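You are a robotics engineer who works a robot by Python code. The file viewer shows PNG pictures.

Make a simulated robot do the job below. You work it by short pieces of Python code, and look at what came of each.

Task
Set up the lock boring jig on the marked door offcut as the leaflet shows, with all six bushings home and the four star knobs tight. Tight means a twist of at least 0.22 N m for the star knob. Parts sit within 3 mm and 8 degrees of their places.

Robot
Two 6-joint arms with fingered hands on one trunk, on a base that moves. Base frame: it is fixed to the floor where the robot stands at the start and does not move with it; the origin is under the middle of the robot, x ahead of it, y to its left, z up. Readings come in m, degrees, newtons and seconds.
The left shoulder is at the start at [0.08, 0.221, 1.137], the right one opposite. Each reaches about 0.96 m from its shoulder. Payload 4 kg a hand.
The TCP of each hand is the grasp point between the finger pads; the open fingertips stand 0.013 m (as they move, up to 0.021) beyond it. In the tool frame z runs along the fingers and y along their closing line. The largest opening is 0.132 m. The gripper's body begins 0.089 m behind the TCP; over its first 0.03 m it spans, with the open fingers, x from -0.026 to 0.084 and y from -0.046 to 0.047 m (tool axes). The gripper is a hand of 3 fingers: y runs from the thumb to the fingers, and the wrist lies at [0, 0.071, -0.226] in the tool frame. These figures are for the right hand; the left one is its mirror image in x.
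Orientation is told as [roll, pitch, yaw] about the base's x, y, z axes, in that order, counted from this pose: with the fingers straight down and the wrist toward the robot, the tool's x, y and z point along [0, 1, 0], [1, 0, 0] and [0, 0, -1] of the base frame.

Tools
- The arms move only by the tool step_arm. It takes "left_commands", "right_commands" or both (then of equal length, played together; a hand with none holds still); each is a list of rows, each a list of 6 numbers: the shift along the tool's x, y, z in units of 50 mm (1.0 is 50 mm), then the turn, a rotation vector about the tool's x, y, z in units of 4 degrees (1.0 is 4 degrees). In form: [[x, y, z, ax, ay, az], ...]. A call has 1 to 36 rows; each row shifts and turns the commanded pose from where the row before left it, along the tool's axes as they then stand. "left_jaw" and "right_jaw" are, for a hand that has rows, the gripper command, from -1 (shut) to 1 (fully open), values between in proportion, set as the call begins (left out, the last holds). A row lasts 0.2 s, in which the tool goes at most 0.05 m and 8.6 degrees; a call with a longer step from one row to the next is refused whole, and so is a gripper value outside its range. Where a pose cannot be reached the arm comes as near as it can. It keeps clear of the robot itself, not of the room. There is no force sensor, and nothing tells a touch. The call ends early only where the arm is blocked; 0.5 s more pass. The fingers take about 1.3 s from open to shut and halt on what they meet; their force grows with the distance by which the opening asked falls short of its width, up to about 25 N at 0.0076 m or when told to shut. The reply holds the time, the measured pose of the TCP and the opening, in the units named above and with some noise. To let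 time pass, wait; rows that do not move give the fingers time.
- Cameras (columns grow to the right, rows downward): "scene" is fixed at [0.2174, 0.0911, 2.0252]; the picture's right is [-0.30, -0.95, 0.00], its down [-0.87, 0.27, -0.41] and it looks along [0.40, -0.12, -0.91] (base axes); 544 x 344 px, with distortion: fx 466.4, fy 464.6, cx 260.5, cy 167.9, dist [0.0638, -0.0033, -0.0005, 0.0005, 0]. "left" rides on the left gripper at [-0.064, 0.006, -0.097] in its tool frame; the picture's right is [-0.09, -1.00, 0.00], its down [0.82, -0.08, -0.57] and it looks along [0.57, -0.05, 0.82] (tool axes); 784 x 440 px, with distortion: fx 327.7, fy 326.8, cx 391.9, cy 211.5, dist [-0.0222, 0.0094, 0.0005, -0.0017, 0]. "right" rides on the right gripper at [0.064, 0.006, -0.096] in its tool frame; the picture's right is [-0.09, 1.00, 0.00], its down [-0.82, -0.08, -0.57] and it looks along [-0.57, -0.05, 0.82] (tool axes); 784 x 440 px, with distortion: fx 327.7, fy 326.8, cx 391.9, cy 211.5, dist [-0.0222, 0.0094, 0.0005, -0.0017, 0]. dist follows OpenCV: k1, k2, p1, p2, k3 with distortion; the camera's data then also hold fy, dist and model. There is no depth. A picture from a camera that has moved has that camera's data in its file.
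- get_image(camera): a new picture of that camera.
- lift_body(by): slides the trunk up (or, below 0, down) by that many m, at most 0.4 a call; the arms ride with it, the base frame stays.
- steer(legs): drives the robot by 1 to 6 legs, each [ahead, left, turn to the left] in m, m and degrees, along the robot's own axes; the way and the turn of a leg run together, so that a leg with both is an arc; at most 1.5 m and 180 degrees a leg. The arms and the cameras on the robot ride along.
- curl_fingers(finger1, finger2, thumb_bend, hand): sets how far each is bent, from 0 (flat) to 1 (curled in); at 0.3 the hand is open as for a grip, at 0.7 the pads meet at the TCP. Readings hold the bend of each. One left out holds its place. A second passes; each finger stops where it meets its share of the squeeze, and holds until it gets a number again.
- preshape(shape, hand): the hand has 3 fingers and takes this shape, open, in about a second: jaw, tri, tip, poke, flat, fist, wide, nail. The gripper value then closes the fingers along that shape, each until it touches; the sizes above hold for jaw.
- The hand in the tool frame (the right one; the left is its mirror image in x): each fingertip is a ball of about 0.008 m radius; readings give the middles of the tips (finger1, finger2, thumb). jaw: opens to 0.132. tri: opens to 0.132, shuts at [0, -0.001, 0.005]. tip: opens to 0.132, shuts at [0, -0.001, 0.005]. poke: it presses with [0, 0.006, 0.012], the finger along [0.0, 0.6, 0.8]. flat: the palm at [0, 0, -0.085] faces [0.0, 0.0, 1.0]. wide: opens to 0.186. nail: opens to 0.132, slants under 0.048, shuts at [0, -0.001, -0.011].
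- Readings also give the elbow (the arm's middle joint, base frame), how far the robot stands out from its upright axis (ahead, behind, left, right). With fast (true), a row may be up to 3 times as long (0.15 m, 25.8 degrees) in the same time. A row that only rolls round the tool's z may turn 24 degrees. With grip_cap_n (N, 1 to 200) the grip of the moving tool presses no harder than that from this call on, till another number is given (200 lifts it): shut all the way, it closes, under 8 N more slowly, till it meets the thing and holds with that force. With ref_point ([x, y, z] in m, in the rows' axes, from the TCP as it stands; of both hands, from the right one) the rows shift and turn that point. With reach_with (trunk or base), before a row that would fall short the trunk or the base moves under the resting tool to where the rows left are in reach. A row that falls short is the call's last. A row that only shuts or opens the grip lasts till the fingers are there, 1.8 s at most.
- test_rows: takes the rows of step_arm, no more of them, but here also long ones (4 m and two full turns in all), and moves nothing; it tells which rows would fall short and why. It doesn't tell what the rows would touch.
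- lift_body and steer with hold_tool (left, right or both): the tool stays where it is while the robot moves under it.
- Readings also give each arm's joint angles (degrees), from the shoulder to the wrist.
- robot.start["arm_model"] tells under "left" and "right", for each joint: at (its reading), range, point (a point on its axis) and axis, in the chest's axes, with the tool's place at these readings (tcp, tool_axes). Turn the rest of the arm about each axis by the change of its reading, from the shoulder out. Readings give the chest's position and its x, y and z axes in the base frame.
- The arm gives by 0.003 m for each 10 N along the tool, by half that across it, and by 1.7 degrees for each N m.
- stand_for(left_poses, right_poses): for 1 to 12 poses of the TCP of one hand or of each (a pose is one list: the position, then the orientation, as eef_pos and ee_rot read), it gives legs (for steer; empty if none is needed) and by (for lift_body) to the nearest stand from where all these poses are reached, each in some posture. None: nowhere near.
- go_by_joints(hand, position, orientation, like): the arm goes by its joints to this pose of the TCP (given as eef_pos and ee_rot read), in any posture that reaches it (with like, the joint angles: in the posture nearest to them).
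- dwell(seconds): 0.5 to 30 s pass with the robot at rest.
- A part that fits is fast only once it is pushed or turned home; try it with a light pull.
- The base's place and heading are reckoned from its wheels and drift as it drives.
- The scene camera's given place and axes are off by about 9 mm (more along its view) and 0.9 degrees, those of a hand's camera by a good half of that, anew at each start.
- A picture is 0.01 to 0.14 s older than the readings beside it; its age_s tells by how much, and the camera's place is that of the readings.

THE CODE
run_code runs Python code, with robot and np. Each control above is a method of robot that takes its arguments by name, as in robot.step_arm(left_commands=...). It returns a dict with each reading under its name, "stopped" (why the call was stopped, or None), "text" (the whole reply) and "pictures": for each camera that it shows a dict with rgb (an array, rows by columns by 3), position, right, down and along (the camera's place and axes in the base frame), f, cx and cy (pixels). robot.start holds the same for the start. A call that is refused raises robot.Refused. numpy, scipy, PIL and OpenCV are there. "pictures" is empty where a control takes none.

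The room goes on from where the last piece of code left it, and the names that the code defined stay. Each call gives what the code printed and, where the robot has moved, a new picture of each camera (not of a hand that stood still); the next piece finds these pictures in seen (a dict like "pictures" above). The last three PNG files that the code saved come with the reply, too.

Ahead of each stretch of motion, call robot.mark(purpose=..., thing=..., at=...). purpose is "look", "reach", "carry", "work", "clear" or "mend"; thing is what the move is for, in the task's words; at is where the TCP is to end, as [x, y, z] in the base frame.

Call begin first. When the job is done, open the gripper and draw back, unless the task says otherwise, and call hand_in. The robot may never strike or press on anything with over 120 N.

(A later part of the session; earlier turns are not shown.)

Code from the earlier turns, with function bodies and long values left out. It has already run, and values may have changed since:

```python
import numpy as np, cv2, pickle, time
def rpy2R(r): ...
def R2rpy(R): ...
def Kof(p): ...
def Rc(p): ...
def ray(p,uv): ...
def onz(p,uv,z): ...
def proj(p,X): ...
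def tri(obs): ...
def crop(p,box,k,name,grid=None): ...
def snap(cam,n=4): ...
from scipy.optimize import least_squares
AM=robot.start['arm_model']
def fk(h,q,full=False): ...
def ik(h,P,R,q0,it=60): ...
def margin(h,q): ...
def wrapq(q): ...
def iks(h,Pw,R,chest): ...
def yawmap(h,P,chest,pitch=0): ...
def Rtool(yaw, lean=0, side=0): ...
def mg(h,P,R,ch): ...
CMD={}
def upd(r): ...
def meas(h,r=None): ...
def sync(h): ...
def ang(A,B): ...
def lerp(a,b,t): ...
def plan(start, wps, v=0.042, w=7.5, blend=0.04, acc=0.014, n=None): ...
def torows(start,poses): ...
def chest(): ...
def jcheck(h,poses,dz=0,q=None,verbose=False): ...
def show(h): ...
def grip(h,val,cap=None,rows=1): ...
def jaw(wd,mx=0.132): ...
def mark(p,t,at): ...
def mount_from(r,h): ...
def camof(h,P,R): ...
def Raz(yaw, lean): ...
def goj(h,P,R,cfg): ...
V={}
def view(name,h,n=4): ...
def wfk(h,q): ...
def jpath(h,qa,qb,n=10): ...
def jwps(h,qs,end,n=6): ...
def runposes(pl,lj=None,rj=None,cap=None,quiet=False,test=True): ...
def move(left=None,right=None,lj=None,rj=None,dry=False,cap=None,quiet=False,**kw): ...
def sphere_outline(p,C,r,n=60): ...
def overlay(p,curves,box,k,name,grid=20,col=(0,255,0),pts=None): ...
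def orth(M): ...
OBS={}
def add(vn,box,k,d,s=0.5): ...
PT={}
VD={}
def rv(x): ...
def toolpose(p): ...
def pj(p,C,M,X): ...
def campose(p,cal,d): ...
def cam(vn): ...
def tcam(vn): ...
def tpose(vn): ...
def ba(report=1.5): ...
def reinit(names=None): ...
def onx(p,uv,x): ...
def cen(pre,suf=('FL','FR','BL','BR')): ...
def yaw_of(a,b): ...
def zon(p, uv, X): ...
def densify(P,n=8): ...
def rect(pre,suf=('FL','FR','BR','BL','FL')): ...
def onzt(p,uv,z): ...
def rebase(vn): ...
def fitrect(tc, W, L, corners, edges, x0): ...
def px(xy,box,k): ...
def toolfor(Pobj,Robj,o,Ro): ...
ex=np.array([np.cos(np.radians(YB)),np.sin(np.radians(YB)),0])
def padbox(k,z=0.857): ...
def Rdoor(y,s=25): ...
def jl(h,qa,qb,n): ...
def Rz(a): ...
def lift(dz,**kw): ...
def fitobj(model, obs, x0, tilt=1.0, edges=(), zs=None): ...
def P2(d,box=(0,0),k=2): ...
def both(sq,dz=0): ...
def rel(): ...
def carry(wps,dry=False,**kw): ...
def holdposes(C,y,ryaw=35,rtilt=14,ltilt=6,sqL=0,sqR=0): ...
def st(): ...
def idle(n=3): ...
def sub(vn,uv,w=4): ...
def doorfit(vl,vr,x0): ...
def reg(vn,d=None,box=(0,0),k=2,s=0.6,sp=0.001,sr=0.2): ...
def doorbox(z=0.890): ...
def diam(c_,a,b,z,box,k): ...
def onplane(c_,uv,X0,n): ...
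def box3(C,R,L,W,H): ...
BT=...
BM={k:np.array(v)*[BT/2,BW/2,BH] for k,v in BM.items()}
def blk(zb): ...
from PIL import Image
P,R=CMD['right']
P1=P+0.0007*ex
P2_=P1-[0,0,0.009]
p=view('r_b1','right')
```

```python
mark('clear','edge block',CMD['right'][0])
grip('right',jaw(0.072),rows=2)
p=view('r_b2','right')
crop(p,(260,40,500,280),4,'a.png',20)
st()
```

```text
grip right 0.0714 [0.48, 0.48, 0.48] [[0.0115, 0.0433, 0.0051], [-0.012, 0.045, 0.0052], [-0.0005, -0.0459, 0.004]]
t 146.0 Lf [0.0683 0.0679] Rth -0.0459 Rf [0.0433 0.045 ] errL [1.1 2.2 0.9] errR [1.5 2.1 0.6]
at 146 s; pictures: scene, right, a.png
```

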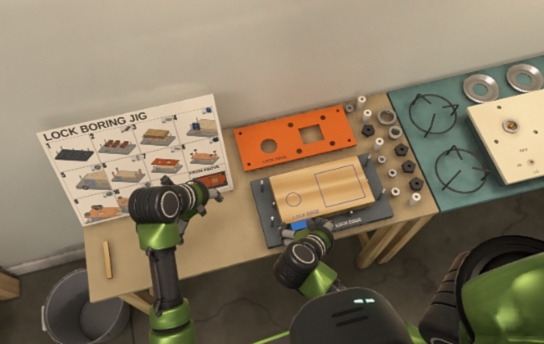

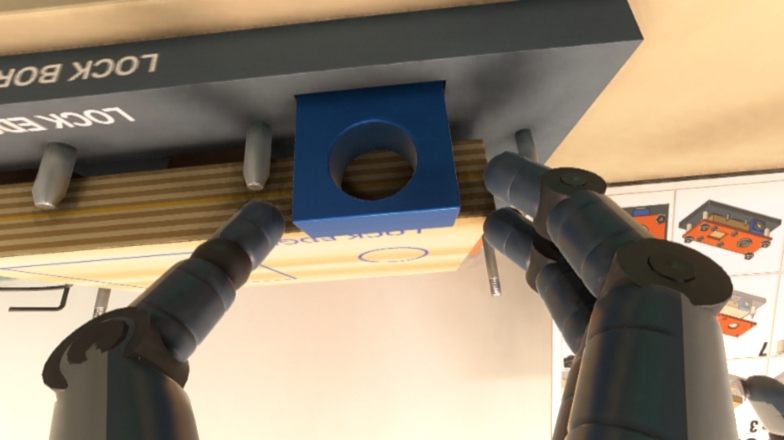

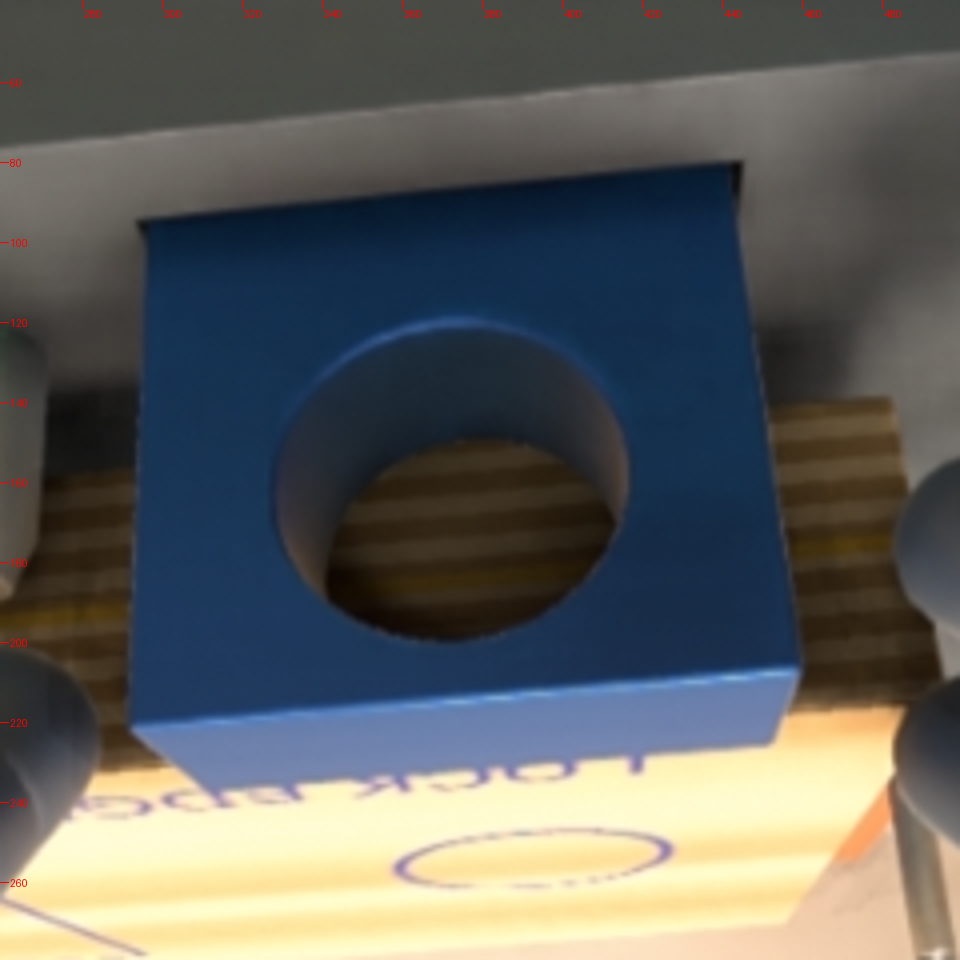

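```python
print({k[1]:np.round(OBS[k][0],1).tolist() for k in OBS if k[0] in('R_sl3',)})
print({k[1]:np.round(OBS[k][0],1).tolist() for k in OBS if k[0] in('R_sl2',)})
print({k:np.round(v,4).tolist() for k,v in BM.items()})
print({k:np.round(v,4).tolist() for k,v in PT.items()})
p=V['r_b2']
Image.fromarray(p['rgb']).resize((1568,880),Image.LANCZOS).save('a.png')
```

```text
{'slFR': [297.5, 79.8], 'slFL': [445.0, 64.5]}
{'slFR': [292.1, 80.5], 'slFL': [442.7, 65.3], 'bFL': [637.5, 23.0], 'pinFR': [47.5, 192.5], 'pinFL': [252.5, 174.0]}
{'FL': [-0.0105, 0.0276, 0.0], 'FR': [-0.0105, -0.0276, 0.0], 'BL': [0.0105, 0.0276, 0.0], 'BR': [0.0105, -0.0276, 0.0], 'FLb': [-0.0105, 0.0276, -0.0632], 'FRb': [-0.0105, -0.0276, -0.0632]}
{'bBL': [0.7098, -0.0269, 0.8446], 'bBLb': [0.7099, -0.0268, 0.8216], 'bFL': [0.5164, -0.0156, 0.8446], 'bFR': [0.4956, -0.3634, 0.8447], 'big': [0.7873, -0.4775, 0.8374], 'blBL': [0.8582, -0.4502, 0.8848], 'blBR': [0.8547, -0.5053, 0.8848], 'blFL': [0.8369, -0.4489, 0.8848], 'blFR': [0.8339, -0.5041, 0.8847], 'bu1': [0.5576, -0.3991, 0.8394], 'bu2': [0.6122, -0.4151, 0.8393], 'bu3': [0.6602, -0.4045, 0.8394], 'bu4': [0.8479, -0.3838, 0.8394], 'cBL': [0.8668, -0.0463, 0.8423], 'cBR': [0.8489, -0.3457, 0.8423], 'cFL': [0.7628, -0.04, 0.8424], 'cFR': [0.7452, -0.3397, 0.8423], 'dBL': [0.7026, 0.4314, 0.8672], 'dBR': [0.6722, 0.1838, 0.8672], 'dBRb': [0.6746, 0.1847, 0.8219], 'dFL': [0.5632, 0.4483, 0.8672], 'dFR': [0.5344, 0.2001, 0.8672], 'dqBL': [0.6633, 0.3143, 0.8672], 'dqBR': [0.6507, 0.2069, 0.8673], 'dqFL': [0.5658, 0.3257, 0.8672], 'dqFR': [0.5531, 0.2185, 0.8672], 'eb': [0.7259, -0.474, 0.8479], 'k1BL': [0.6769, -0.0973, 0.8447], 'k1BR': [0.674, -0.1427, 0.8447], 'k1FL': [0.5559, -0.0899, 0.8446], 'k1FR': [0.5528, -0.1356, 0.8447], 'k2BL': [0.6719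, -0.1769, 0.8445], 'k2BR': [0.6691, -0.2223, 0.8447], 'k2FL': [0.551, -0.1697, 0.8447], 'k2FR': [0.5482, -0.2149, 0.8446], 'k3BL': [0.6661, -0.2768, 0.8446], 'k3BR': [0.6637, -0.3221, 0.8447], 'k3FR': [0.5421, -0.3159, 0.8446], 'kn1': [0.561, -0.4639, 0.8421], 'kn2': [0.6158, -0.4674, 0.8421], 'kn3': [0.6709, -0.4705, 0.8421], 'kn4': [0.7599, -0.4067, 0.8421], 'lfR': [0.7108, 0.0214, 0.8231], 'oBL': [0.8855, -0.0301, 0.8423], 'oFL': [0.7456, -0.022, 0.8422], 'oFLb': [0.7456, -0.022, 0.8324], 'oFR': [0.726, -0.3554, 0.8422], 'oFRb': [0.726, -0.3553, 0.8335], 'p1BL': [0.6616, 0.165, 0.8396], 'p1BR': [0.6591, 0.1221, 0.8396], 'p1FL': [0.543, 0.1722, 0.8396], 'p1FR': [0.5402, 0.1287, 0.8395], 'p2BL': [0.6578, 0.1032, 0.8396], 'p2BLb': [0.6577, 0.1033, 0.8215], 'p2BR': [0.6553, 0.06, 0.8395], 'p2FL': [0.5394, 0.1101, 0.8396], 'p2FR': [0.5365, 0.067, 0.8396], 'p3BL': [0.6541, 0.0414, 0.8396], 'p3BLb': [0.654, 0.0414, 0.8216], 'p3BR': [0.6516, -0.0016, 0.8395], 'p3FL': [0.5353, 0.0483, 0.8396], 'p3FR': [0.5325, 0.0053, 0.8396], 'p3FRb': [0.5325, 0.0053, 0.8216], 'pinBL': [0.6884, -0.1608, 0.8723], 'pinBR': [0.6825, -0.2605, 0.8724], 'pinFL': [0.536, -0.1614, 0.8724], 'pinFR': [0.5304, -0.2515, 0.8724], 'pinL': [0.618, -0.0652, 0.8723], 'pinR': [0.6022, -0.327, 0.8723], 'qBL': [0.8278, -0.212, 0.8423], 'qBR': [0.8245, -0.2759, 0.8424], 'qFL': [0.7732, -0.2096, 0.8423], 'qFR': [0.77, -0.2729, 0.8422], 'sBL': [0.8471, -0.1955, 0.8423], 'sBR': [0.8408, -0.2953, 0.8423], 'sFL': [0.757, -0.1899, 0.8423], 'sFR': [0.7509, -0.29, 0.8423], 'sbBL': [0.671, -0.0493, 0.8447], 'sbBR': [0.6531, -0.349, 0.8448], 'sbFL': [0.5675, -0.0435, 0.8449], 'slBL': [0.5457, -0.0835, 0.8446], 'slBR': [0.5422, -0.1407, 0.8447], 'slFL': [0.5228, -0.0819, 0.8446], 'slFR': [0.5192, -0.1391, 0.8448], 'sp1': [0.5187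, -0.4339, 0.8674], 'sp2': [0.7034, -0.4103, 0.8674], 'sp3': [0.801, -0.4163, 0.8675], 'sp4': [0.8502, -0.4192, 0.8674], 'stBL': [0.6709, -0.0493, 0.9129], 'stBR': [0.6531, -0.3489, 0.9128], 'stFL': [0.5676, -0.0435, 0.913], 'stFR': [0.5494, -0.3427, 0.9131], 'tFL': [0.529, 0.4557, 0.8182], 'bBR': [0.689, -0.3758, 0.8447], 'bBRb': [0.6891, -0.3759, 0.8216], 'bFLb': [0.5164, -0.0156, 0.8215], 'blFLb': [0.8369, -0.4489, 0.8216], 'blFRb': [0.8339, -0.5041, 0.8216], 'oBR': [0.8656, -0.3637, 0.8423], 'sbFR': [0.5495, -0.3426, 0.8447], 'k3FL': [0.5449, -0.2699, 0.8445], 'dFRb': [0.5344, 0.2001, 0.8336]}
at 146 s; pictures: a.png
```

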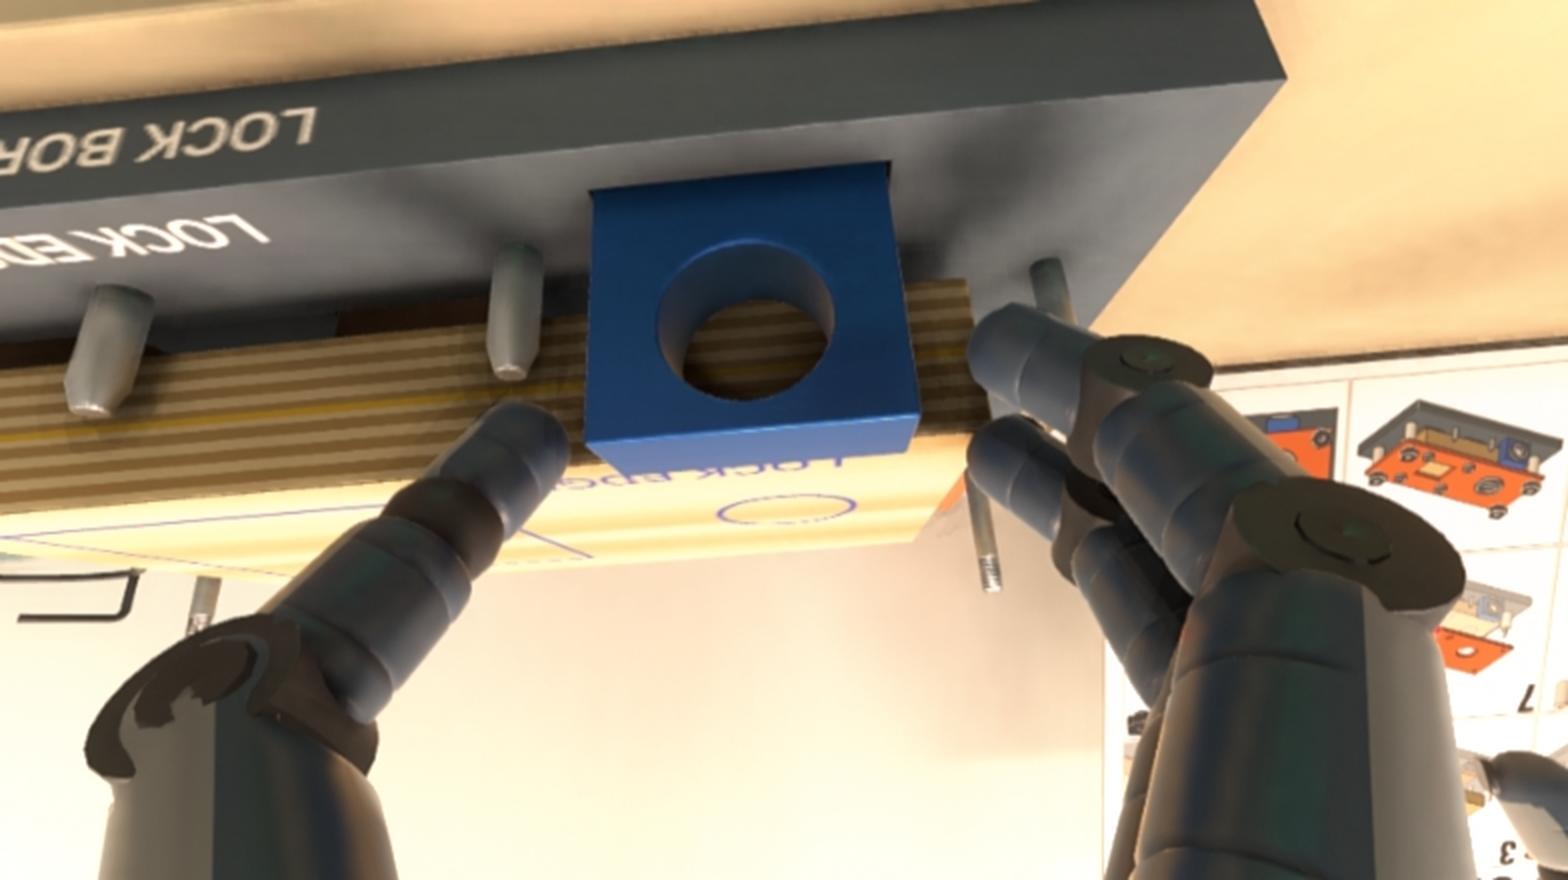

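```python
add('r_b2',(260,40),4,{'slFR':(134,220),'slFL':(742,160)})
reg('r_b2',{'bFL':(1286,77),'pinFR':(91,411),'pinFL':(510,375),'stBL':(991,589),'sbFL':(1045,264)},s=0.7)
cm=cam('r_b2')
B=(260,40)
ob={'FR':px((131,727),B,4),'FL':px((803,665),B,4),'BL':px((776,743),B,4),'BR':px((217,792),B,4)}
Pb,Rb=fitobj(BM,[(cm,ob)],[0.5325,-0.1113,0.894,0,0,np.radians(-3.6)],tilt=1.0)
def circ(C,n,r,N=48):
    n=np.array(n,float);n/=np.linalg.norm(n);a=np.cross(n,[0,1,0] if abs(n[1])<.9 else [1,0,0]);a/=np.linalg.norm(a);b=np.cross(n,a);t=np.linspace(0,2*np.pi,N+1)
    return np.array(C)+r*(np.cos(t)[:,None]*a+np.sin(t)[:,None]*b)
def fitcirc(obs,C0,n,r0,fixr=False,fixn=True,prior=None):
    # obs: [(cam,[uv..])]; circle in plane through C with normal n; C along n free only if several cams or fixr
    n=np.array(n,float)/np.linalg.norm(n)
    def res(x):
        r=[]
        for cm,uvs in obs:
            for uv in uvs:
                d=ray(cm,np.array(uv,float))[0];o=cm['position'];X=o+d*((x[:3]-o)@n)/(d@n);r.append((np.linalg.norm(X-x[:3])-x[3])/0.0003)
        if fixr: r.append((x[3]-r0)/0.00005)
        if prior is not None: r.append(((x[:3]-np.array(C0))@n)/prior)
        return np.array(r)
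    s=least_squares(res,np.r_[C0,r0],x_scale=1e-3);print('circ',s.x[:3].round(4),'D',round(s.x[3]*2000,1),'res mm',(np.abs(s.fun).max()*0.3).round(2));return s.x[:3],s.x[3]
hc0=Pb+Rb@np.array([-BT/2,0,-0.021])
uv=[px(u,B,4) for u in [(460,316),(272,490),(445,640),(630,470),(330,372),(585,370),(322,592),(580,580)]]
hC,hr=fitcirc([(cm,uv)],hc0,Rb[:,0],0.016,prior=1e-5)
overlay(cm,[circ(hC,Rb[:,0],hr),circ(hC+BT*Rb[:,0],Rb[:,0],hr),np.array([Pb+Rb@BM[k] for k in ['FRb','FR','FL','BL','BR','FR','FL','FLb']])],np.array((260,40,500,280)).tolist() if False else (260,40,500,280),4,'a.png')
```

```text
reg r_b2 [-0.1  0.1  0.6] [ 0.02 -0.01 -0.26] {'pinFL': [0.4, -1.3], 'stBL': [2.0, -0.7]}
obj [ 0.533  -0.1112  0.8947] [ 0.15 -0.52 -2.02] max res 1.6
circ [ 0.5227 -0.1109  0.8736] D 31.4 res mm 0.36
at 146 s; pictures: a.png
```

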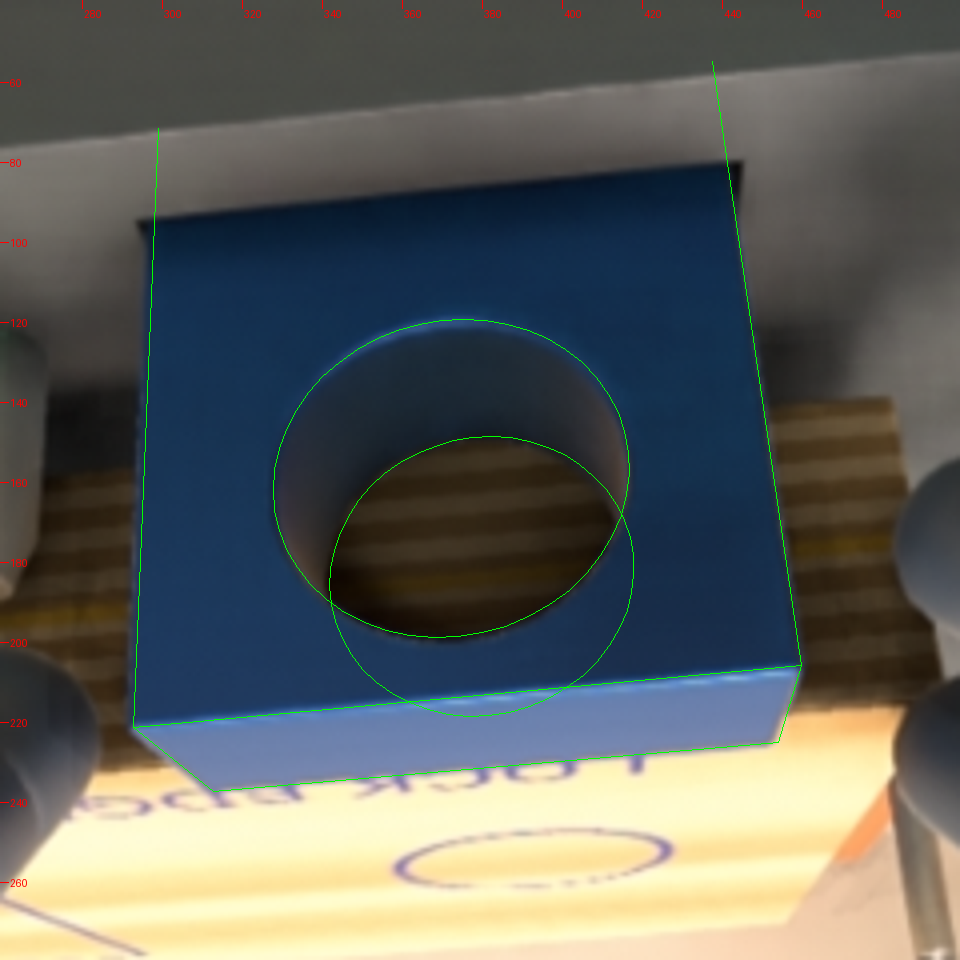

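```python
Peb=np.array([0.726,-0.474,0.850])
for yaw in [60,70,80,90,100,110,120]:
    print(yaw,[ (np.round(q).tolist(),round(margin('right',q),1)) for q in iks('right',Peb,Rtool(yaw),chest()[0])[:1]])
```

```text
60 [([22.0, 47.0, 0.0, 25.0, 140.0, 81.0, 108.0], np.float64(22.6))]
70 [([22.0, 41.0, 0.0, 35.0, 139.0, 78.0, 97.0], np.float64(25.1))]
80 [([22.0, 37.0, 0.0, 42.0, 139.0, 74.0, 87.0], np.float64(24.9))]
90 [([23.0, 34.0, 0.0, 48.0, 141.0, 69.0, 78.0], np.float64(23.5))]
100 [([23.0, 31.0, 0.0, 52.0, 143.0, 64.0, 67.0], np.float64(20.8))]
110 [([24.0, 29.0, 0.0, 56.0, 147.0, 59.0, 56.0], np.float64(16.6))]
120 [([25.0, 27.0, 0.0, 59.0, 153.0, 55.0, 44.0], np.float64(10.9))]
at 146 s; pictures: none, as the robot has not moved
```

```python
rebase('r_b2')
P,R=CMD['right']
Rg=Rtool(80)
Ph=np.array([0.726,-0.474,0.890])
wp=[(P+[-0.008,0,0.05],R),(np.array([0.66,-0.36,0.975]),Rtool(82,10)),(Ph+[0,0,0.035],Rg),(Ph,Rg)]
move(right=wp,dry=True)
mark('reach','edge bushing',Ph)
move(right=wp,rj=jaw(0.066))
p=view('r_eb','right')
Image.fromarray(p['rgb']).resize((1568,880),Image.LANCZOS).save('a.png')
```

```text
right rows 15 margin,step,q (np.float64(15.0), np.float64(12.7), array([ 22.2,  34.9,   0. ,  53.2, 140.4,  80.7,  81.8]))
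every row is in reach
right fingertips at the last pose, as now bent (base frame): [[0.723, -0.429, 0.883], [0.747, -0.432, 0.883], [0.72, -0.518, 0.884]]
right t 150.3 P [ 0.7285 -0.4757  0.887 ] rpy [0.0, 0.1, 80.5] w 0.0652 err mm [ 2.5 -1.7 -3. ] deg [-0.1  0.   0.5] q [22.5, 34.4, 0.0, 54.0, 140.5, 80.5, 81.0] chest [0.1205, 0.0382, 1.4512]
at 150 s; pictures: scene, right, a.png
```

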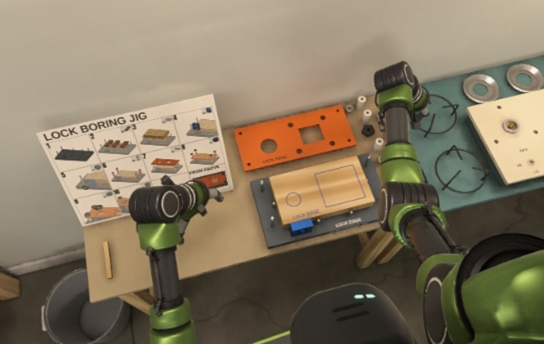

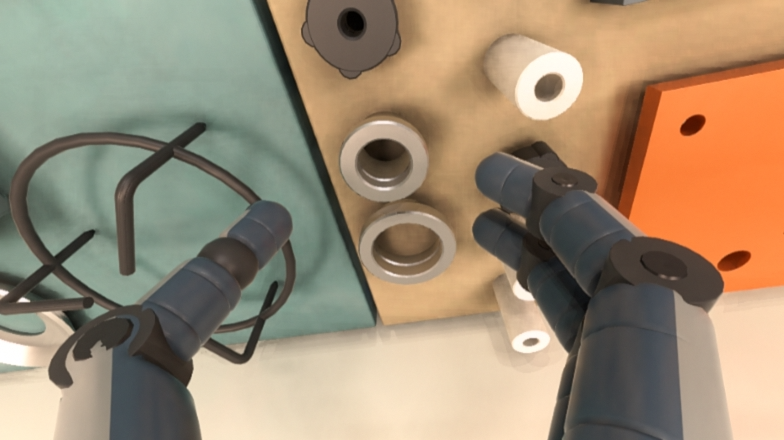

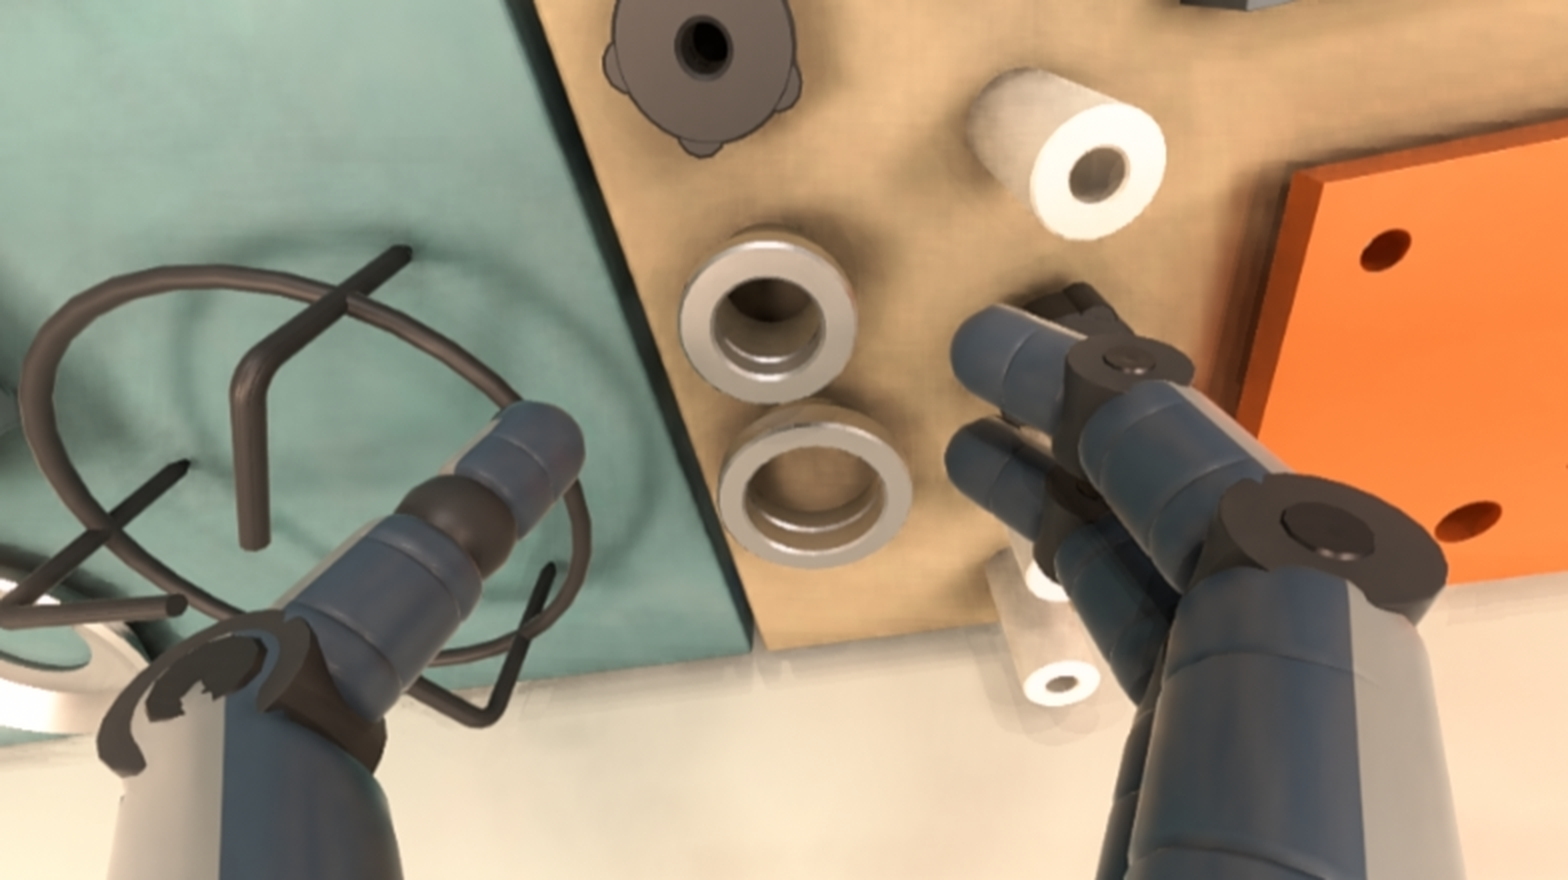

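```python
reg('r_eb',{'kn3':(704,46),'sp2':(1098,174),'sp4':(1062,683),'oFR':(1322,181),'cFR':(1385,250),'cBR':(1468,522),'oFRb':(1294,176)},s=0.7)
p=V['r_eb'];cm=cam('r_eb')
B=(325,100,475,295)
crop(p,B,6,'a.png',10)
print(tpose('r_eb')[0],CMD['right'][0])
```

```text
reg r_eb [-1.2  0.1  0.6] [ 0.1   0.05 -0.11] {'cBR': [-95.3, 23.6], 'oFRb': [1.1, -2.9]}
[ 0.7276 -0.4753  0.888 ] [ 0.726 -0.474  0.89 ]
at 150 s; pictures: a.png
```

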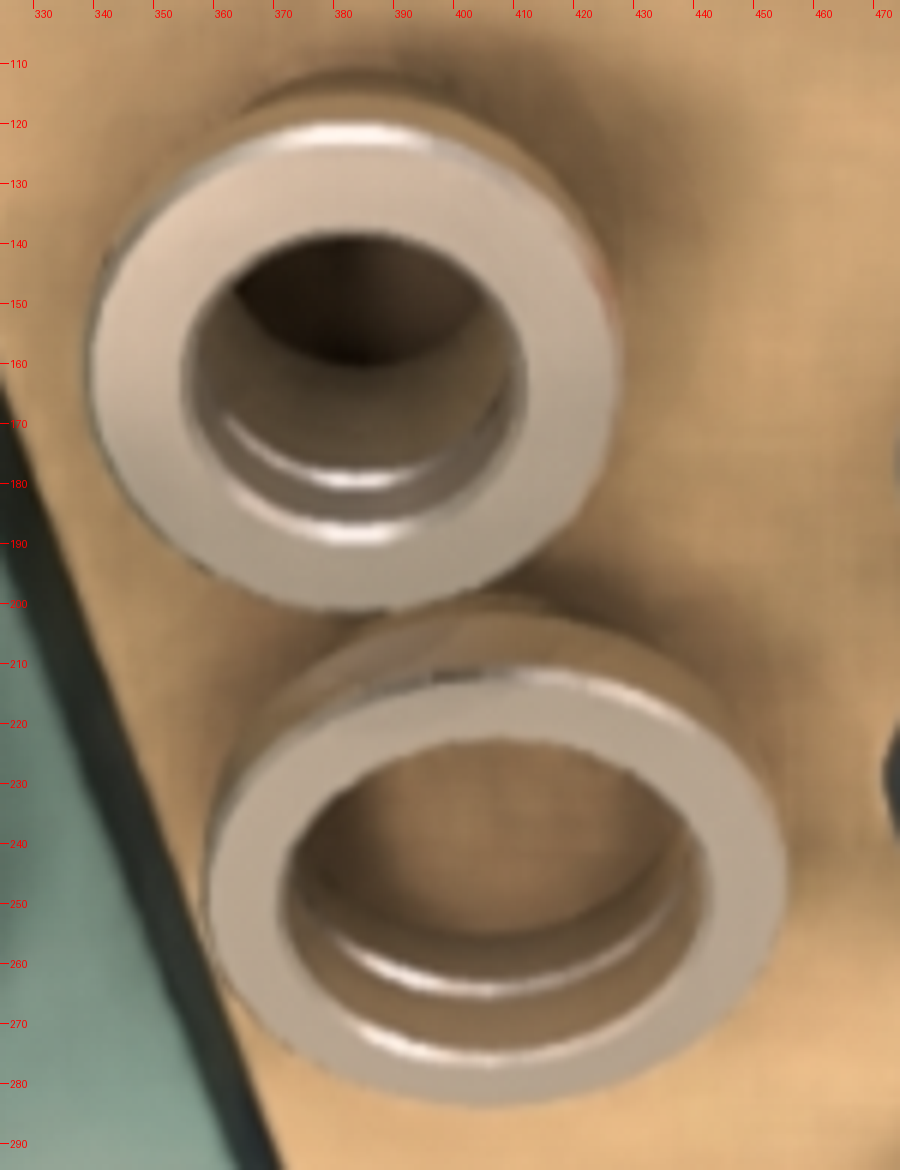

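```python
del OBS[('r_eb','cBR')]; del OBS[('r_eb','oFRb')]
reg('r_eb',{'sFR':(1468,522)},s=0.7)
cm=cam('r_eb');B=(325,100,475,295)
U=lambda L:[px(u,B,6) for u in L]
ez=np.array([0,0,1.])
print('eb inner top');Ce,ri=fitcirc([(cm,U([(355,229),(181,380),(355,545),(528,378),(232,275),(480,275),(235,497),(475,497)]))],[0.726,-0.474,0.8478],ez,0.012,prior=1e-5)
print('eb outer top');Ce2,ro=fitcirc([(cm,U([(355,121),(87,370),(355,611),(624,370),(160,545),(550,545),(165,195),(545,195)]))],[0.726,-0.474,0.8478],ez,0.019,prior=1e-5)
print('big inner');Cb,rbi=fitcirc([(cm,U([(500,736),(277,900),(490,1068),(712,885),(345,785),(650,785),(340,1015),(650,1010)]))],[0.787,-0.4775,0.8374],ez,0.02,prior=1e-5)
print('big outer');Cb2,rbo=fitcirc([(cm,U([(505,664),(205,900),(490,1108),(788,880),(300,1055),(690,1048),(690,718)]))],[0.787,-0.4775,0.8374],ez,0.027,prior=1e-5)
cv=[circ(Ce,ez,ri),circ(Ce,ez,ro),circ(Ce-[0,0,.005],ez,ro),circ(Ce-[0,0,.005],ez,ri),circ(Ce*[1,1,0]+[0,0,.8216],ez,ri),circ(Ce*[1,1,0]+[0,0,.8216],ez,0.015)]
cv+=[circ(Cb,ez,rbi),circ(Cb,ez,rbo),circ(Cb-[0,0,.007],ez,rbo),circ(Cb-[0,0,.007],ez,rbi),circ(Cb*[1,1,0]+[0,0,.8216],ez,rbi),circ(Cb*[1,1,0]+[0,0,.8216],ez,0.023)]
overlay(cm,cv,B,6,'a.png',10)
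```

```text
reg r_eb [-1.  -0.1  0.3] [0.48 0.07 0.25] {'sp4': [-1.1, -0.1], 'oFR': [-0.7, 1.0], 'cFR': [-2.5, 0.7], 'sFR': [80.2, -151.7]}
eb inner top
circ [ 0.7271 -0.4741  0.8478] D 25.9 res mm 0.27
eb outer top
circ [ 0.7267 -0.474   0.8478] D 40.2 res mm 0.46
big inner
circ [ 0.7893 -0.4776  0.8374] D 42.1 res mm 0.58
big outer
circ [ 0.7887 -0.4773  0.8374] D 56.4 res mm 0.3
at 150 s; pictures: a.png
```

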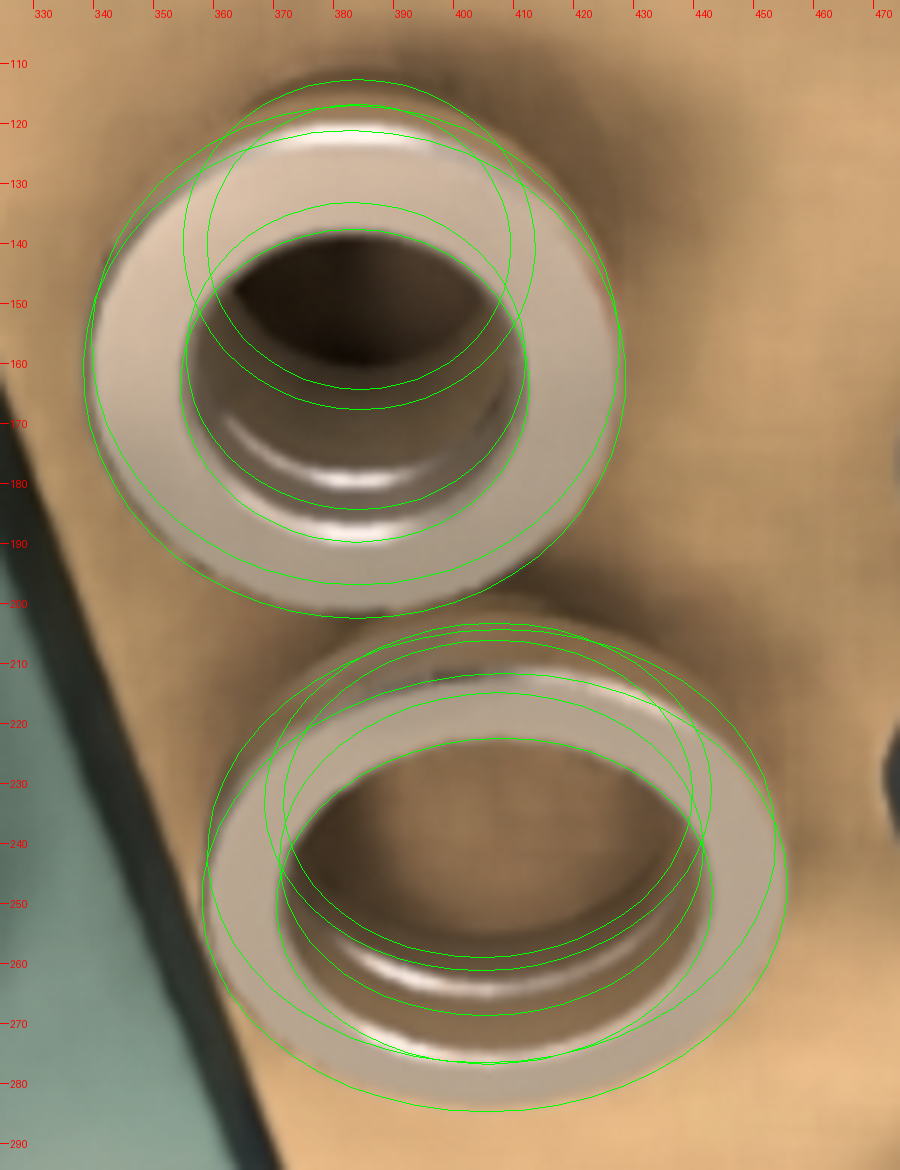

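```python
del OBS[('r_eb','sFR')]
reg('r_eb',{'sBR':(1468,522)},s=0.7)
cm=cam('r_eb')
print([k for k in OBS if k[1] in('eb','big')])
def mid(cm,uvs,z,C0,r0):
    return fitcirc([(cm,uvs)],[C0[0],C0[1],z],ez,r0,prior=1e-5)
for z in [0.846,0.848,0.850,0.852]:
    print(z);C,r=mid(cm,U([(355,229),(181,380),(355,545),(528,378),(232,275),(480,275),(235,497),(475,497)]),z,[.726,-.474],.012)
    pts=np.array([onz(cm,u,0.8216) for u in U([(237,290),(290,345),(360,367),(430,352),(484,308)])]).reshape(-1,3);print('  foot r',(np.linalg.norm((pts-C)[:,:2],axis=1)*1000).round(1))
    for dz in(0.006,0.008,0.010):
        pts=np.array([onz(cm,u,z-dz) for u in U([(232,425),(290,468),(355,481),(410,470)])]).reshape(-1,3);print('  seam r',dz,(np.linalg.norm((pts-C)[:,:2],axis=1)*1000).round(1))
for vn in [k[0] for k in OBS if k[1]=='eb' and k[0]!='S']:
    c2=cam(vn);print(vn,c2['position'],proj(c2,np.array([.7265,-.474,.848])))
```

```text
reg r_eb [-1.   0.2  0.5] [ 0.    0.09 -0.02] {'oFR': [1.1, 0.3]}
[('S', 'eb'), ('S', 'big'), ('R_parts', 'eb'), ('R_parts', 'big'), ('R_high', 'eb'), ('R_high', 'big')]
0.846
circ [ 0.728  -0.4744  0.846 ] D 26.3 res mm 0.28
  foot r [11.  10.   9.9 10.3 11.4]
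  seam r 0.006 [11.6 11.2 11.  10.8]
  seam r 0.008 [12.4 12.3 12.1 11.8]
  seam r 0.01 [13.1 13.4 13.3 12.9]
0.848
circ [ 0.727  -0.4741  0.848 ] D 25.9 res mm 0.27
  foot r [11.4 10.9 10.9 11.1 11.8]
  seam r 0.006 [11.5 11.1 10.9 10.7]
  seam r 0.008 [12.2 12.2 12.  11.7]
  seam r 0.01 [13.  13.2 13.2 12.8]
0.85
circ [ 0.7261 -0.4738  0.85  ] D 25.5 res mm 0.27
  foot r [11.8 11.7 11.9 12.  12.2]
  seam r 0.006 [11.3 11.  10.8 10.6]
  seam r 0.008 [12.1 12.1 11.9 11.6]
  seam r 0.01 [12.9 13.1 13.  12.7]
0.852
circ [ 0.7251 -0.4734  0.852 ] D 25.1 res mm 0.26
  foot r [12.3 12.6 13.  12.9 12.7]
  seam r 0.006 [11.2 10.9 10.7 10.5]
  seam r 0.008 [11.9 11.9 11.8 11.5]
  seam r 0.01 [12.7 13.  12.9 12.6]
R_parts [ 0.4875 -0.5009  1.0787] [402.3187 228.6457]
R_high [ 0.4872 -0.4996  1.2296] [398.4204 148.1181]
at 150 s; pictures: none, as the robot has not moved
```

```python
rebase('r_eb')
Ceb=np.array([0.7261,-0.4738,0.850])
Rg=Rtool(80)
Pg=Ceb-0.0013*Rg[:,1]+[0,0,0.0015]
mark('reach','edge bushing',Pg)
move(right=[(Pg+[0,0,0.015],Rg),(Pg,Rg,0.012)],rj=jaw(0.054))
p=view('r_eb2','right')
cm=cam('r_eb2')
VD['r_eb2']=VD['r_eb'].copy();cm=cam('r_eb2')
overlay(cm,[circ(Ceb,ez,0.01275),circ(Ceb,ez,0.0198),circ(Ceb-[0,0,.008],ez,0.0198)],(260,100,520,320),4,'a.png',20)
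print(tpose('r_eb2')[0],Pg)
```

```text
right t 151.7 P [ 0.7251 -0.4731  0.8526] rpy [0.2, 0.1, 80.0] w 0.0533 err mm [-0.8  2.   1.1] deg [-0.1  0.2 -0. ] q [22.4, 35.8, 0.0, 45.6, 139.5, 75.5, 86.1] chest [0.1204, 0.0383, 1.4512]
[ 0.7247 -0.4736  0.8527] [ 0.7259 -0.4751  0.8515]
at 152 s; pictures: scene, right, a.png
```

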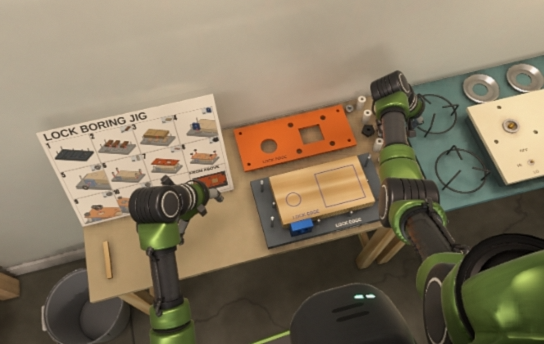

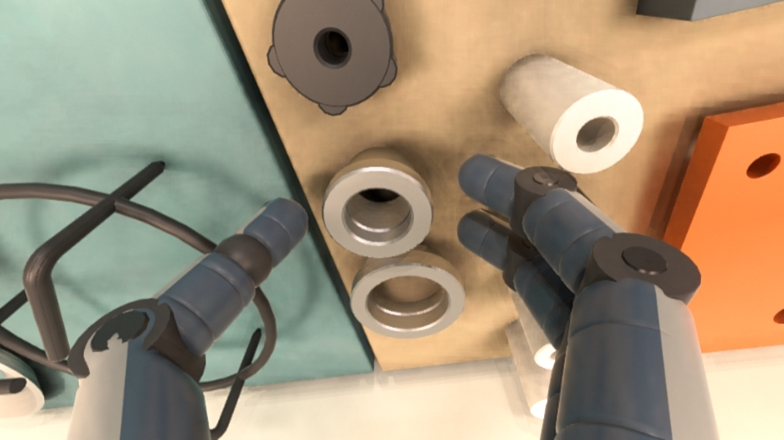

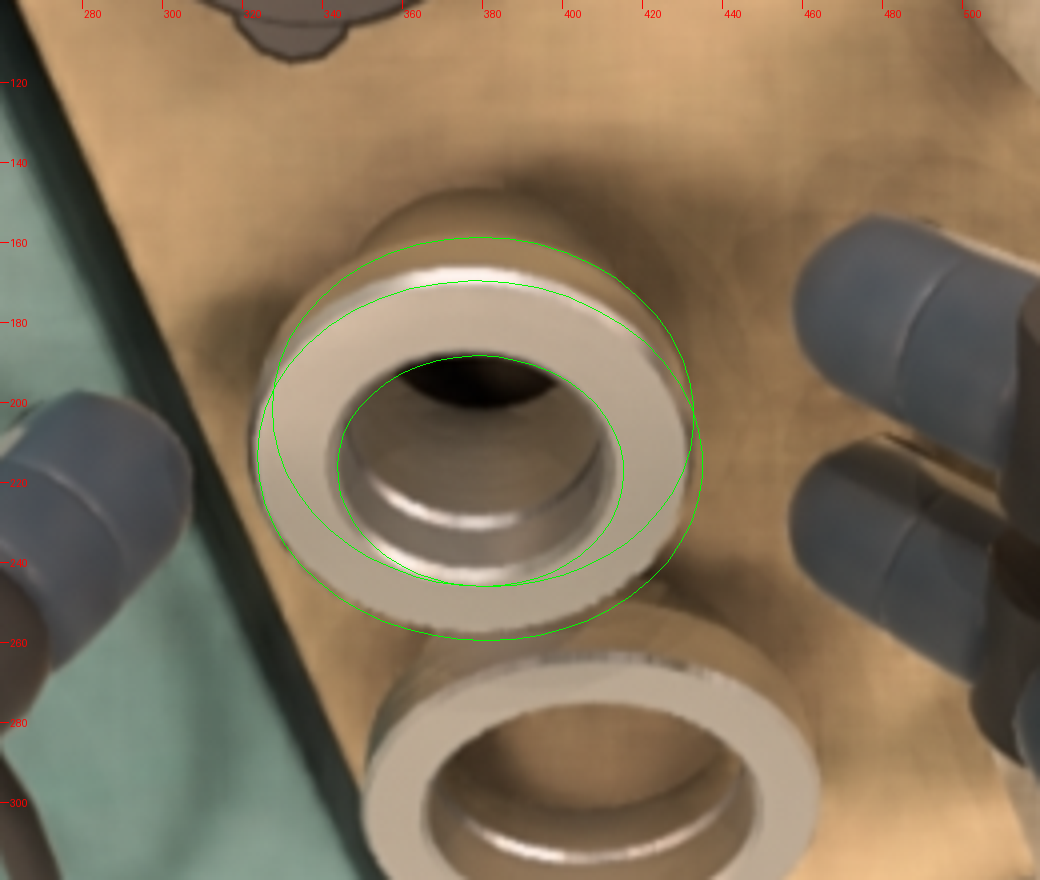

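```python
reg('r_eb2',{'kn3':(332.5,47.5),'sp2':(597,134.5),'oFR':(729,127.5),'cFR':(764,166)},k=1,s=0.8)
cm=cam('r_eb2');B=(260,100)
U4=lambda L,B=B:[px(u,B,4) for u in L]
inn=U4([(470,350),(327,465),(475,584),(616,467),(370,384),(570,380),(370,550),(580,548)])
fitcirc([(cm,inn),(cam('r_eb'),[px(u,(325,100),6) for u in [(355,229),(181,380),(355,545),(528,378),(232,275),(480,275),(235,497),(475,497)]])],Ceb,ez,0.0127)
Ct,_=fitcirc([(tcam('r_eb2'),inn)],[0,0,0],ez,0.01275,fixr=True)
print(tpose('r_eb2')[0])
```

```text
reg r_eb2 [-0.1  0.7 -0.5] [ 0.01  0.   -0.02] {}
circ [ 0.7267 -0.474   0.8486] D 25.9 res mm 0.27
circ [ 0.0001 -0.0005  0.0014] D 25.5 res mm 0.19
[ 0.7256 -0.4731  0.8518]
at 152 s; pictures: none, as the robot has not moved
```

```python
P,R=CMD['right']
move(right=[(P+[0.0003,-0.0005,-0.0022],R)],quiet=True)
grip('right',-1,15)
p=view('r_eb3','right')
crop(p,(260,100,520,320),4,'a.png',20)
```

```text
grip right 0.0317 [0.6, 0.6, 0.61] [[0.0117, 0.0236, 0.0055], [-0.0123, 0.0254, 0.0057], [-0.0003, -0.0245, 0.0041]]
at 154 s; pictures: scene, right, a.png
```

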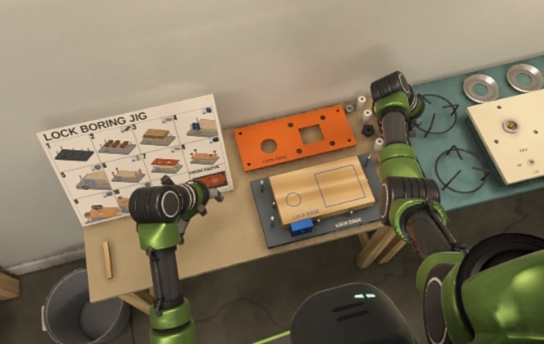

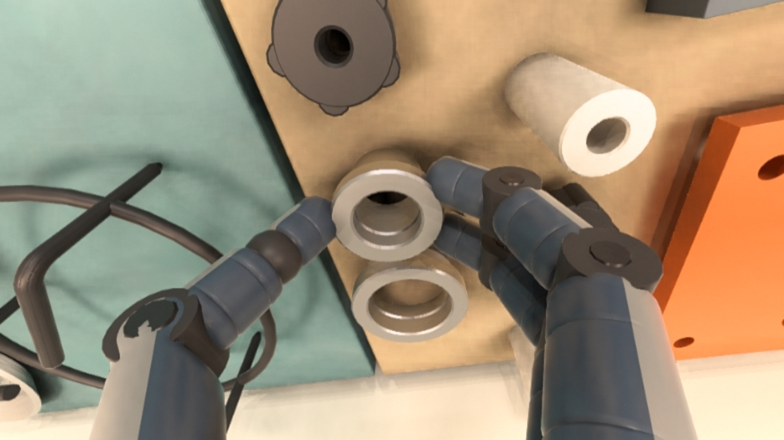

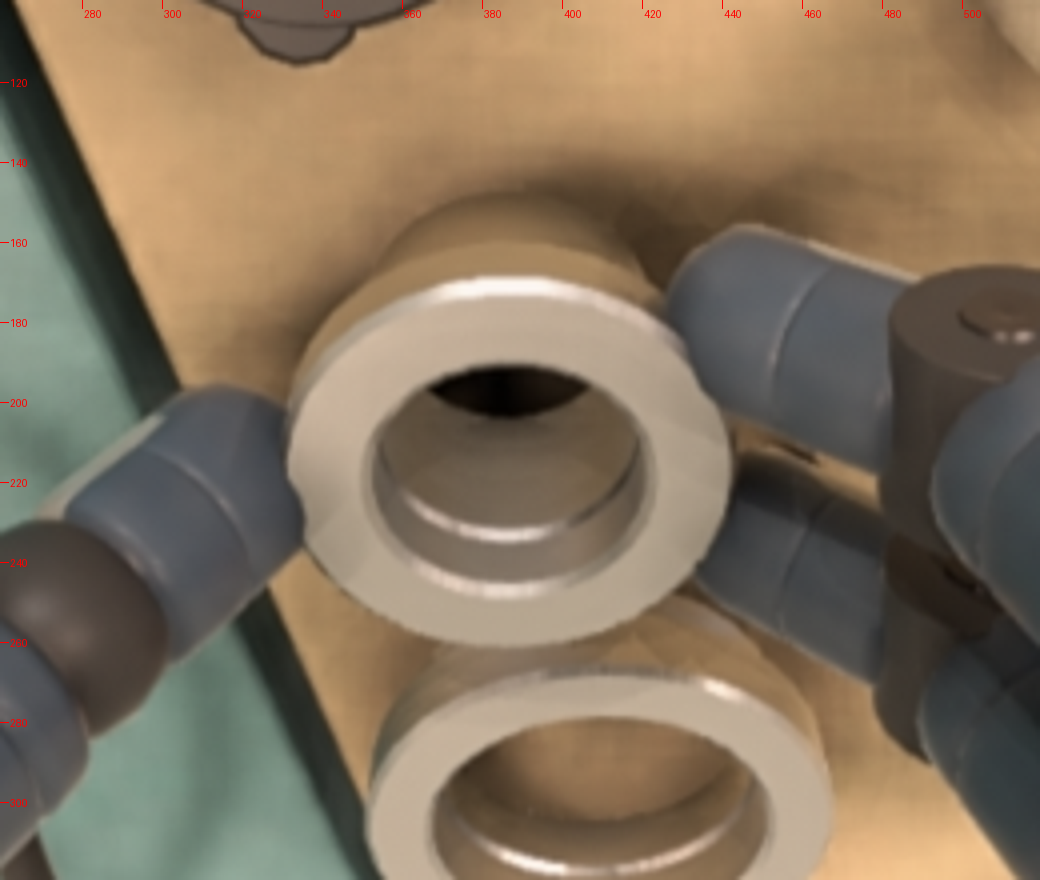

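```python
inn=U4([(510,363),(362,480),(510,598),(657,478),(405,398),(610,393),(405,563),(615,563)])
Ct,_=fitcirc([(tcam('r_eb3'),inn)],[0,0,0],ez,0.01295,fixr=True)
Rins=Rz(-3.2)@Rtool(270,90)
print(Rins.round(3))
axI=Rins[:,2]
oE=np.array([Ct[0],Ct[1],Ct[2]+0.027])
hC=np.array([0.5222,-0.1109,0.8736])
Ppre=hC-0.015*axI-Rins@oE
print(Ppre)
qs=iks('right',Ppre,Rins,chest()[0]);print([(q.round().tolist(),margin('right',q).round()) for q in qs])
qa=iks('right',CMD['right'][0]+[0,0,0.09],Rtool(80),chest()[0])[0]
qb=iks('right',Ppre-0.03*axI+[0,0,0.04],Rins,chest()[0])[0]
jpath('right',qa,qb)
print(AM['right']['range'])
```

```text
circ [-0.0013  0.0027  0.0009] D 25.9 res mm 0.11
[[ 0.    -0.056  0.998]
 [-0.    -0.998 -0.056]
 [ 1.    -0.    -0.   ]]
[ 0.4796 -0.1058  0.8749]
[([-21.0, -35.0, 0.0, 85.0, -24.0, 42.0, 108.0], np.float64(31.0)), ([-21.0, -35.0, 0.0, 85.0, 156.0, -42.0, -72.0], np.float64(8.0))]
0.0 [ 22.  34.  63. 141.  87.  76.] [ 0.724 -0.475  0.937] [-0.  0. -1.] dev 0.0 maxx 0.739 minz 0.927
0.1 [ 16.  26.  66. 128.  82.  76.] [ 0.704 -0.448  0.903] [-0.07 -0.21 -0.97] dev 0.032 maxx 0.72 minz 0.876
0.2 [  9.  19.  70. 115.  77.  77.] [ 0.685 -0.42   0.884] [-0.07 -0.43 -0.9 ] dev 0.049 maxx 0.699 minz 0.842
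0.3 [  2.  11.  73. 103.  72.  77.] [ 0.667 -0.391  0.878] [-0.01 -0.62 -0.79] dev 0.054 maxx 0.7 minz 0.823
0.4 [-4.  3. 76. 90. 67. 77.] [ 0.651 -0.357  0.881] [ 0.11 -0.75 -0.65] dev 0.051 maxx 0.7 minz 0.819
0.5 [-11.  -4.  79.  77.  62.  78.] [ 0.635 -0.318  0.889] [ 0.28 -0.82 -0.49] dev 0.045 maxx 0.695 minz 0.826
0.6 [-18. -12.  83.  64.  57.  78.] [ 0.615 -0.272  0.898] [ 0.48 -0.81 -0.34] dev 0.043 maxx 0.68 minz 0.84
0.7 [-25. -19.  86.  52.  52.  78.] [ 0.588 -0.223  0.907] [ 0.67 -0.71 -0.21] dev 0.044 maxx 0.651 minz 0.858
0.8 [-31. -27.  89.  39.  47.  79.] [ 0.551 -0.175  0.913] [ 0.83 -0.54 -0.11] dev 0.04 maxx 0.603 minz 0.877
0.9 [-38. -35.  93.  26.  42.  79.] [ 0.504 -0.134  0.915] [ 0.95 -0.31 -0.04] dev 0.027 maxx 0.539 minz 0.896
1.0 [-45. -42.  96.  13.  37.  79.] [ 0.448 -0.104  0.914] [ 1.   -0.06 -0.  ] dev 0.0 maxx 0.463 minz 0.914
[[-107.0, 107.0], [-66.0, 124.0], [0.0, 0.0], [2.0, 147.0], [-164.0, 164.0], [-115.0, 115.0], [-172.0, 172.0]]
at 154 s; pictures: none, as the robot has not moved
```

```python
P0,R0=CMD['right']
qb=iks('right',Ppre,Rins,chest()[0])[0]
Rs=[r for _,r in jl('right',qa,qb,8)]
Pa=P0+[0,0,0.095];Pb_=Ppre-0.012*axI+[0,0,0.02]
wp=[(P0+[0,0,0.012],R0,0.012),(Pa,R0)]
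for i,Rr in enumerate(Rs):
    t=(i+1)/8
    Pp=Pa+(Pb_-Pa)*t+np.array([-0.05*np.sin(np.pi*t)*t,0,0.075*np.sin(np.pi*t)])
    wp.append((Pp,Rr if i<7 else Rins))
wp.append((Ppre,Rins,0.015))
pl=plan(CMD['right'],wp)
print(len(pl));print(jcheck('right',pl))
for Pp,Rr in pl[::2]:
    pts=np.array([[0,.07,-.05],[0,-.07,-.05],[0,0,.03],[.084,0,-.09],[0,.071,-.226]])@Rr.T+Pp
    print(Pp.round(3),Rr[:,2].round(2),'minz',pts[:,2].min().round(3),'tip',pts[2].round(3))
move(right=wp,dry=True)
```

```text
31
(np.float64(23.3), np.float64(15.3), array([-19.7, -34.9,   0. ,  85.4, -25.8,  42.4, 109.6]))
[ 0.726 -0.476  0.859] [ 0.  0. -1.] minz 0.829 tip [ 0.726 -0.476  0.829]
[ 0.726 -0.475  0.917] [-0. -0. -1.] minz 0.887 tip [ 0.726 -0.475  0.887]
[ 0.705 -0.448  0.958] [-0.06 -0.2  -0.98] minz 0.928 tip [ 0.704 -0.454  0.928]
[ 0.68  -0.416  0.972] [-0.09 -0.43 -0.9 ] minz 0.945 tip [ 0.678 -0.429  0.945]
[ 0.654 -0.385  0.984] [-0.07 -0.62 -0.78] minz 0.96 tip [ 0.652 -0.404  0.96 ]
[ 0.628 -0.355  0.991] [-0.01 -0.78 -0.63] minz 0.97 tip [ 0.628 -0.379  0.972]
[ 0.603 -0.326  0.995] [ 0.1  -0.88 -0.47] minz 0.961 tip [ 0.606 -0.352  0.981]
[ 0.578 -0.298  0.995] [ 0.23 -0.92 -0.32] minz 0.951 tip [ 0.585 -0.325  0.985]
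[ 0.556 -0.27   0.989] [ 0.38 -0.9  -0.19] minz 0.94 tip [ 0.567 -0.297  0.984]
[ 0.535 -0.242  0.981] [ 0.54 -0.84 -0.07] minz 0.932 tip [ 0.551 -0.267  0.979]
[ 0.517 -0.215  0.969] [ 0.68 -0.73  0.01] minz 0.921 tip [ 0.537 -0.237  0.969]
[ 0.501 -0.187  0.953] [ 0.81 -0.58  0.05] minz 0.905 tip [ 0.525 -0.205  0.955]
[ 0.487 -0.16   0.936] [ 0.91 -0.42  0.06] minz 0.896 tip [ 0.515 -0.173  0.937]
[ 0.477 -0.133  0.916] [ 0.97 -0.24  0.05] minz 0.892 tip [ 0.506 -0.14   0.917]
[ 0.469 -0.108  0.897] [ 1.   -0.08  0.01] minz 0.894 tip [ 0.499 -0.111  0.898]
[ 0.48  -0.106  0.875] [ 1.   -0.06 -0.  ] minz 0.875 tip [ 0.51  -0.107  0.875]
right rows 31 margin,step,q (np.float64(23.3), np.float64(15.3), array([-19.7, -34.9,   0. ,  85.4, -25.8,  42.4, 109.6]))
every row is in reach
right fingertips at the last pose, as now bent (base frame): [[0.483, -0.129, 0.887], [0.483, -0.13, 0.863], [0.485, -0.081, 0.875]]
at 154 s; pictures: scene
```

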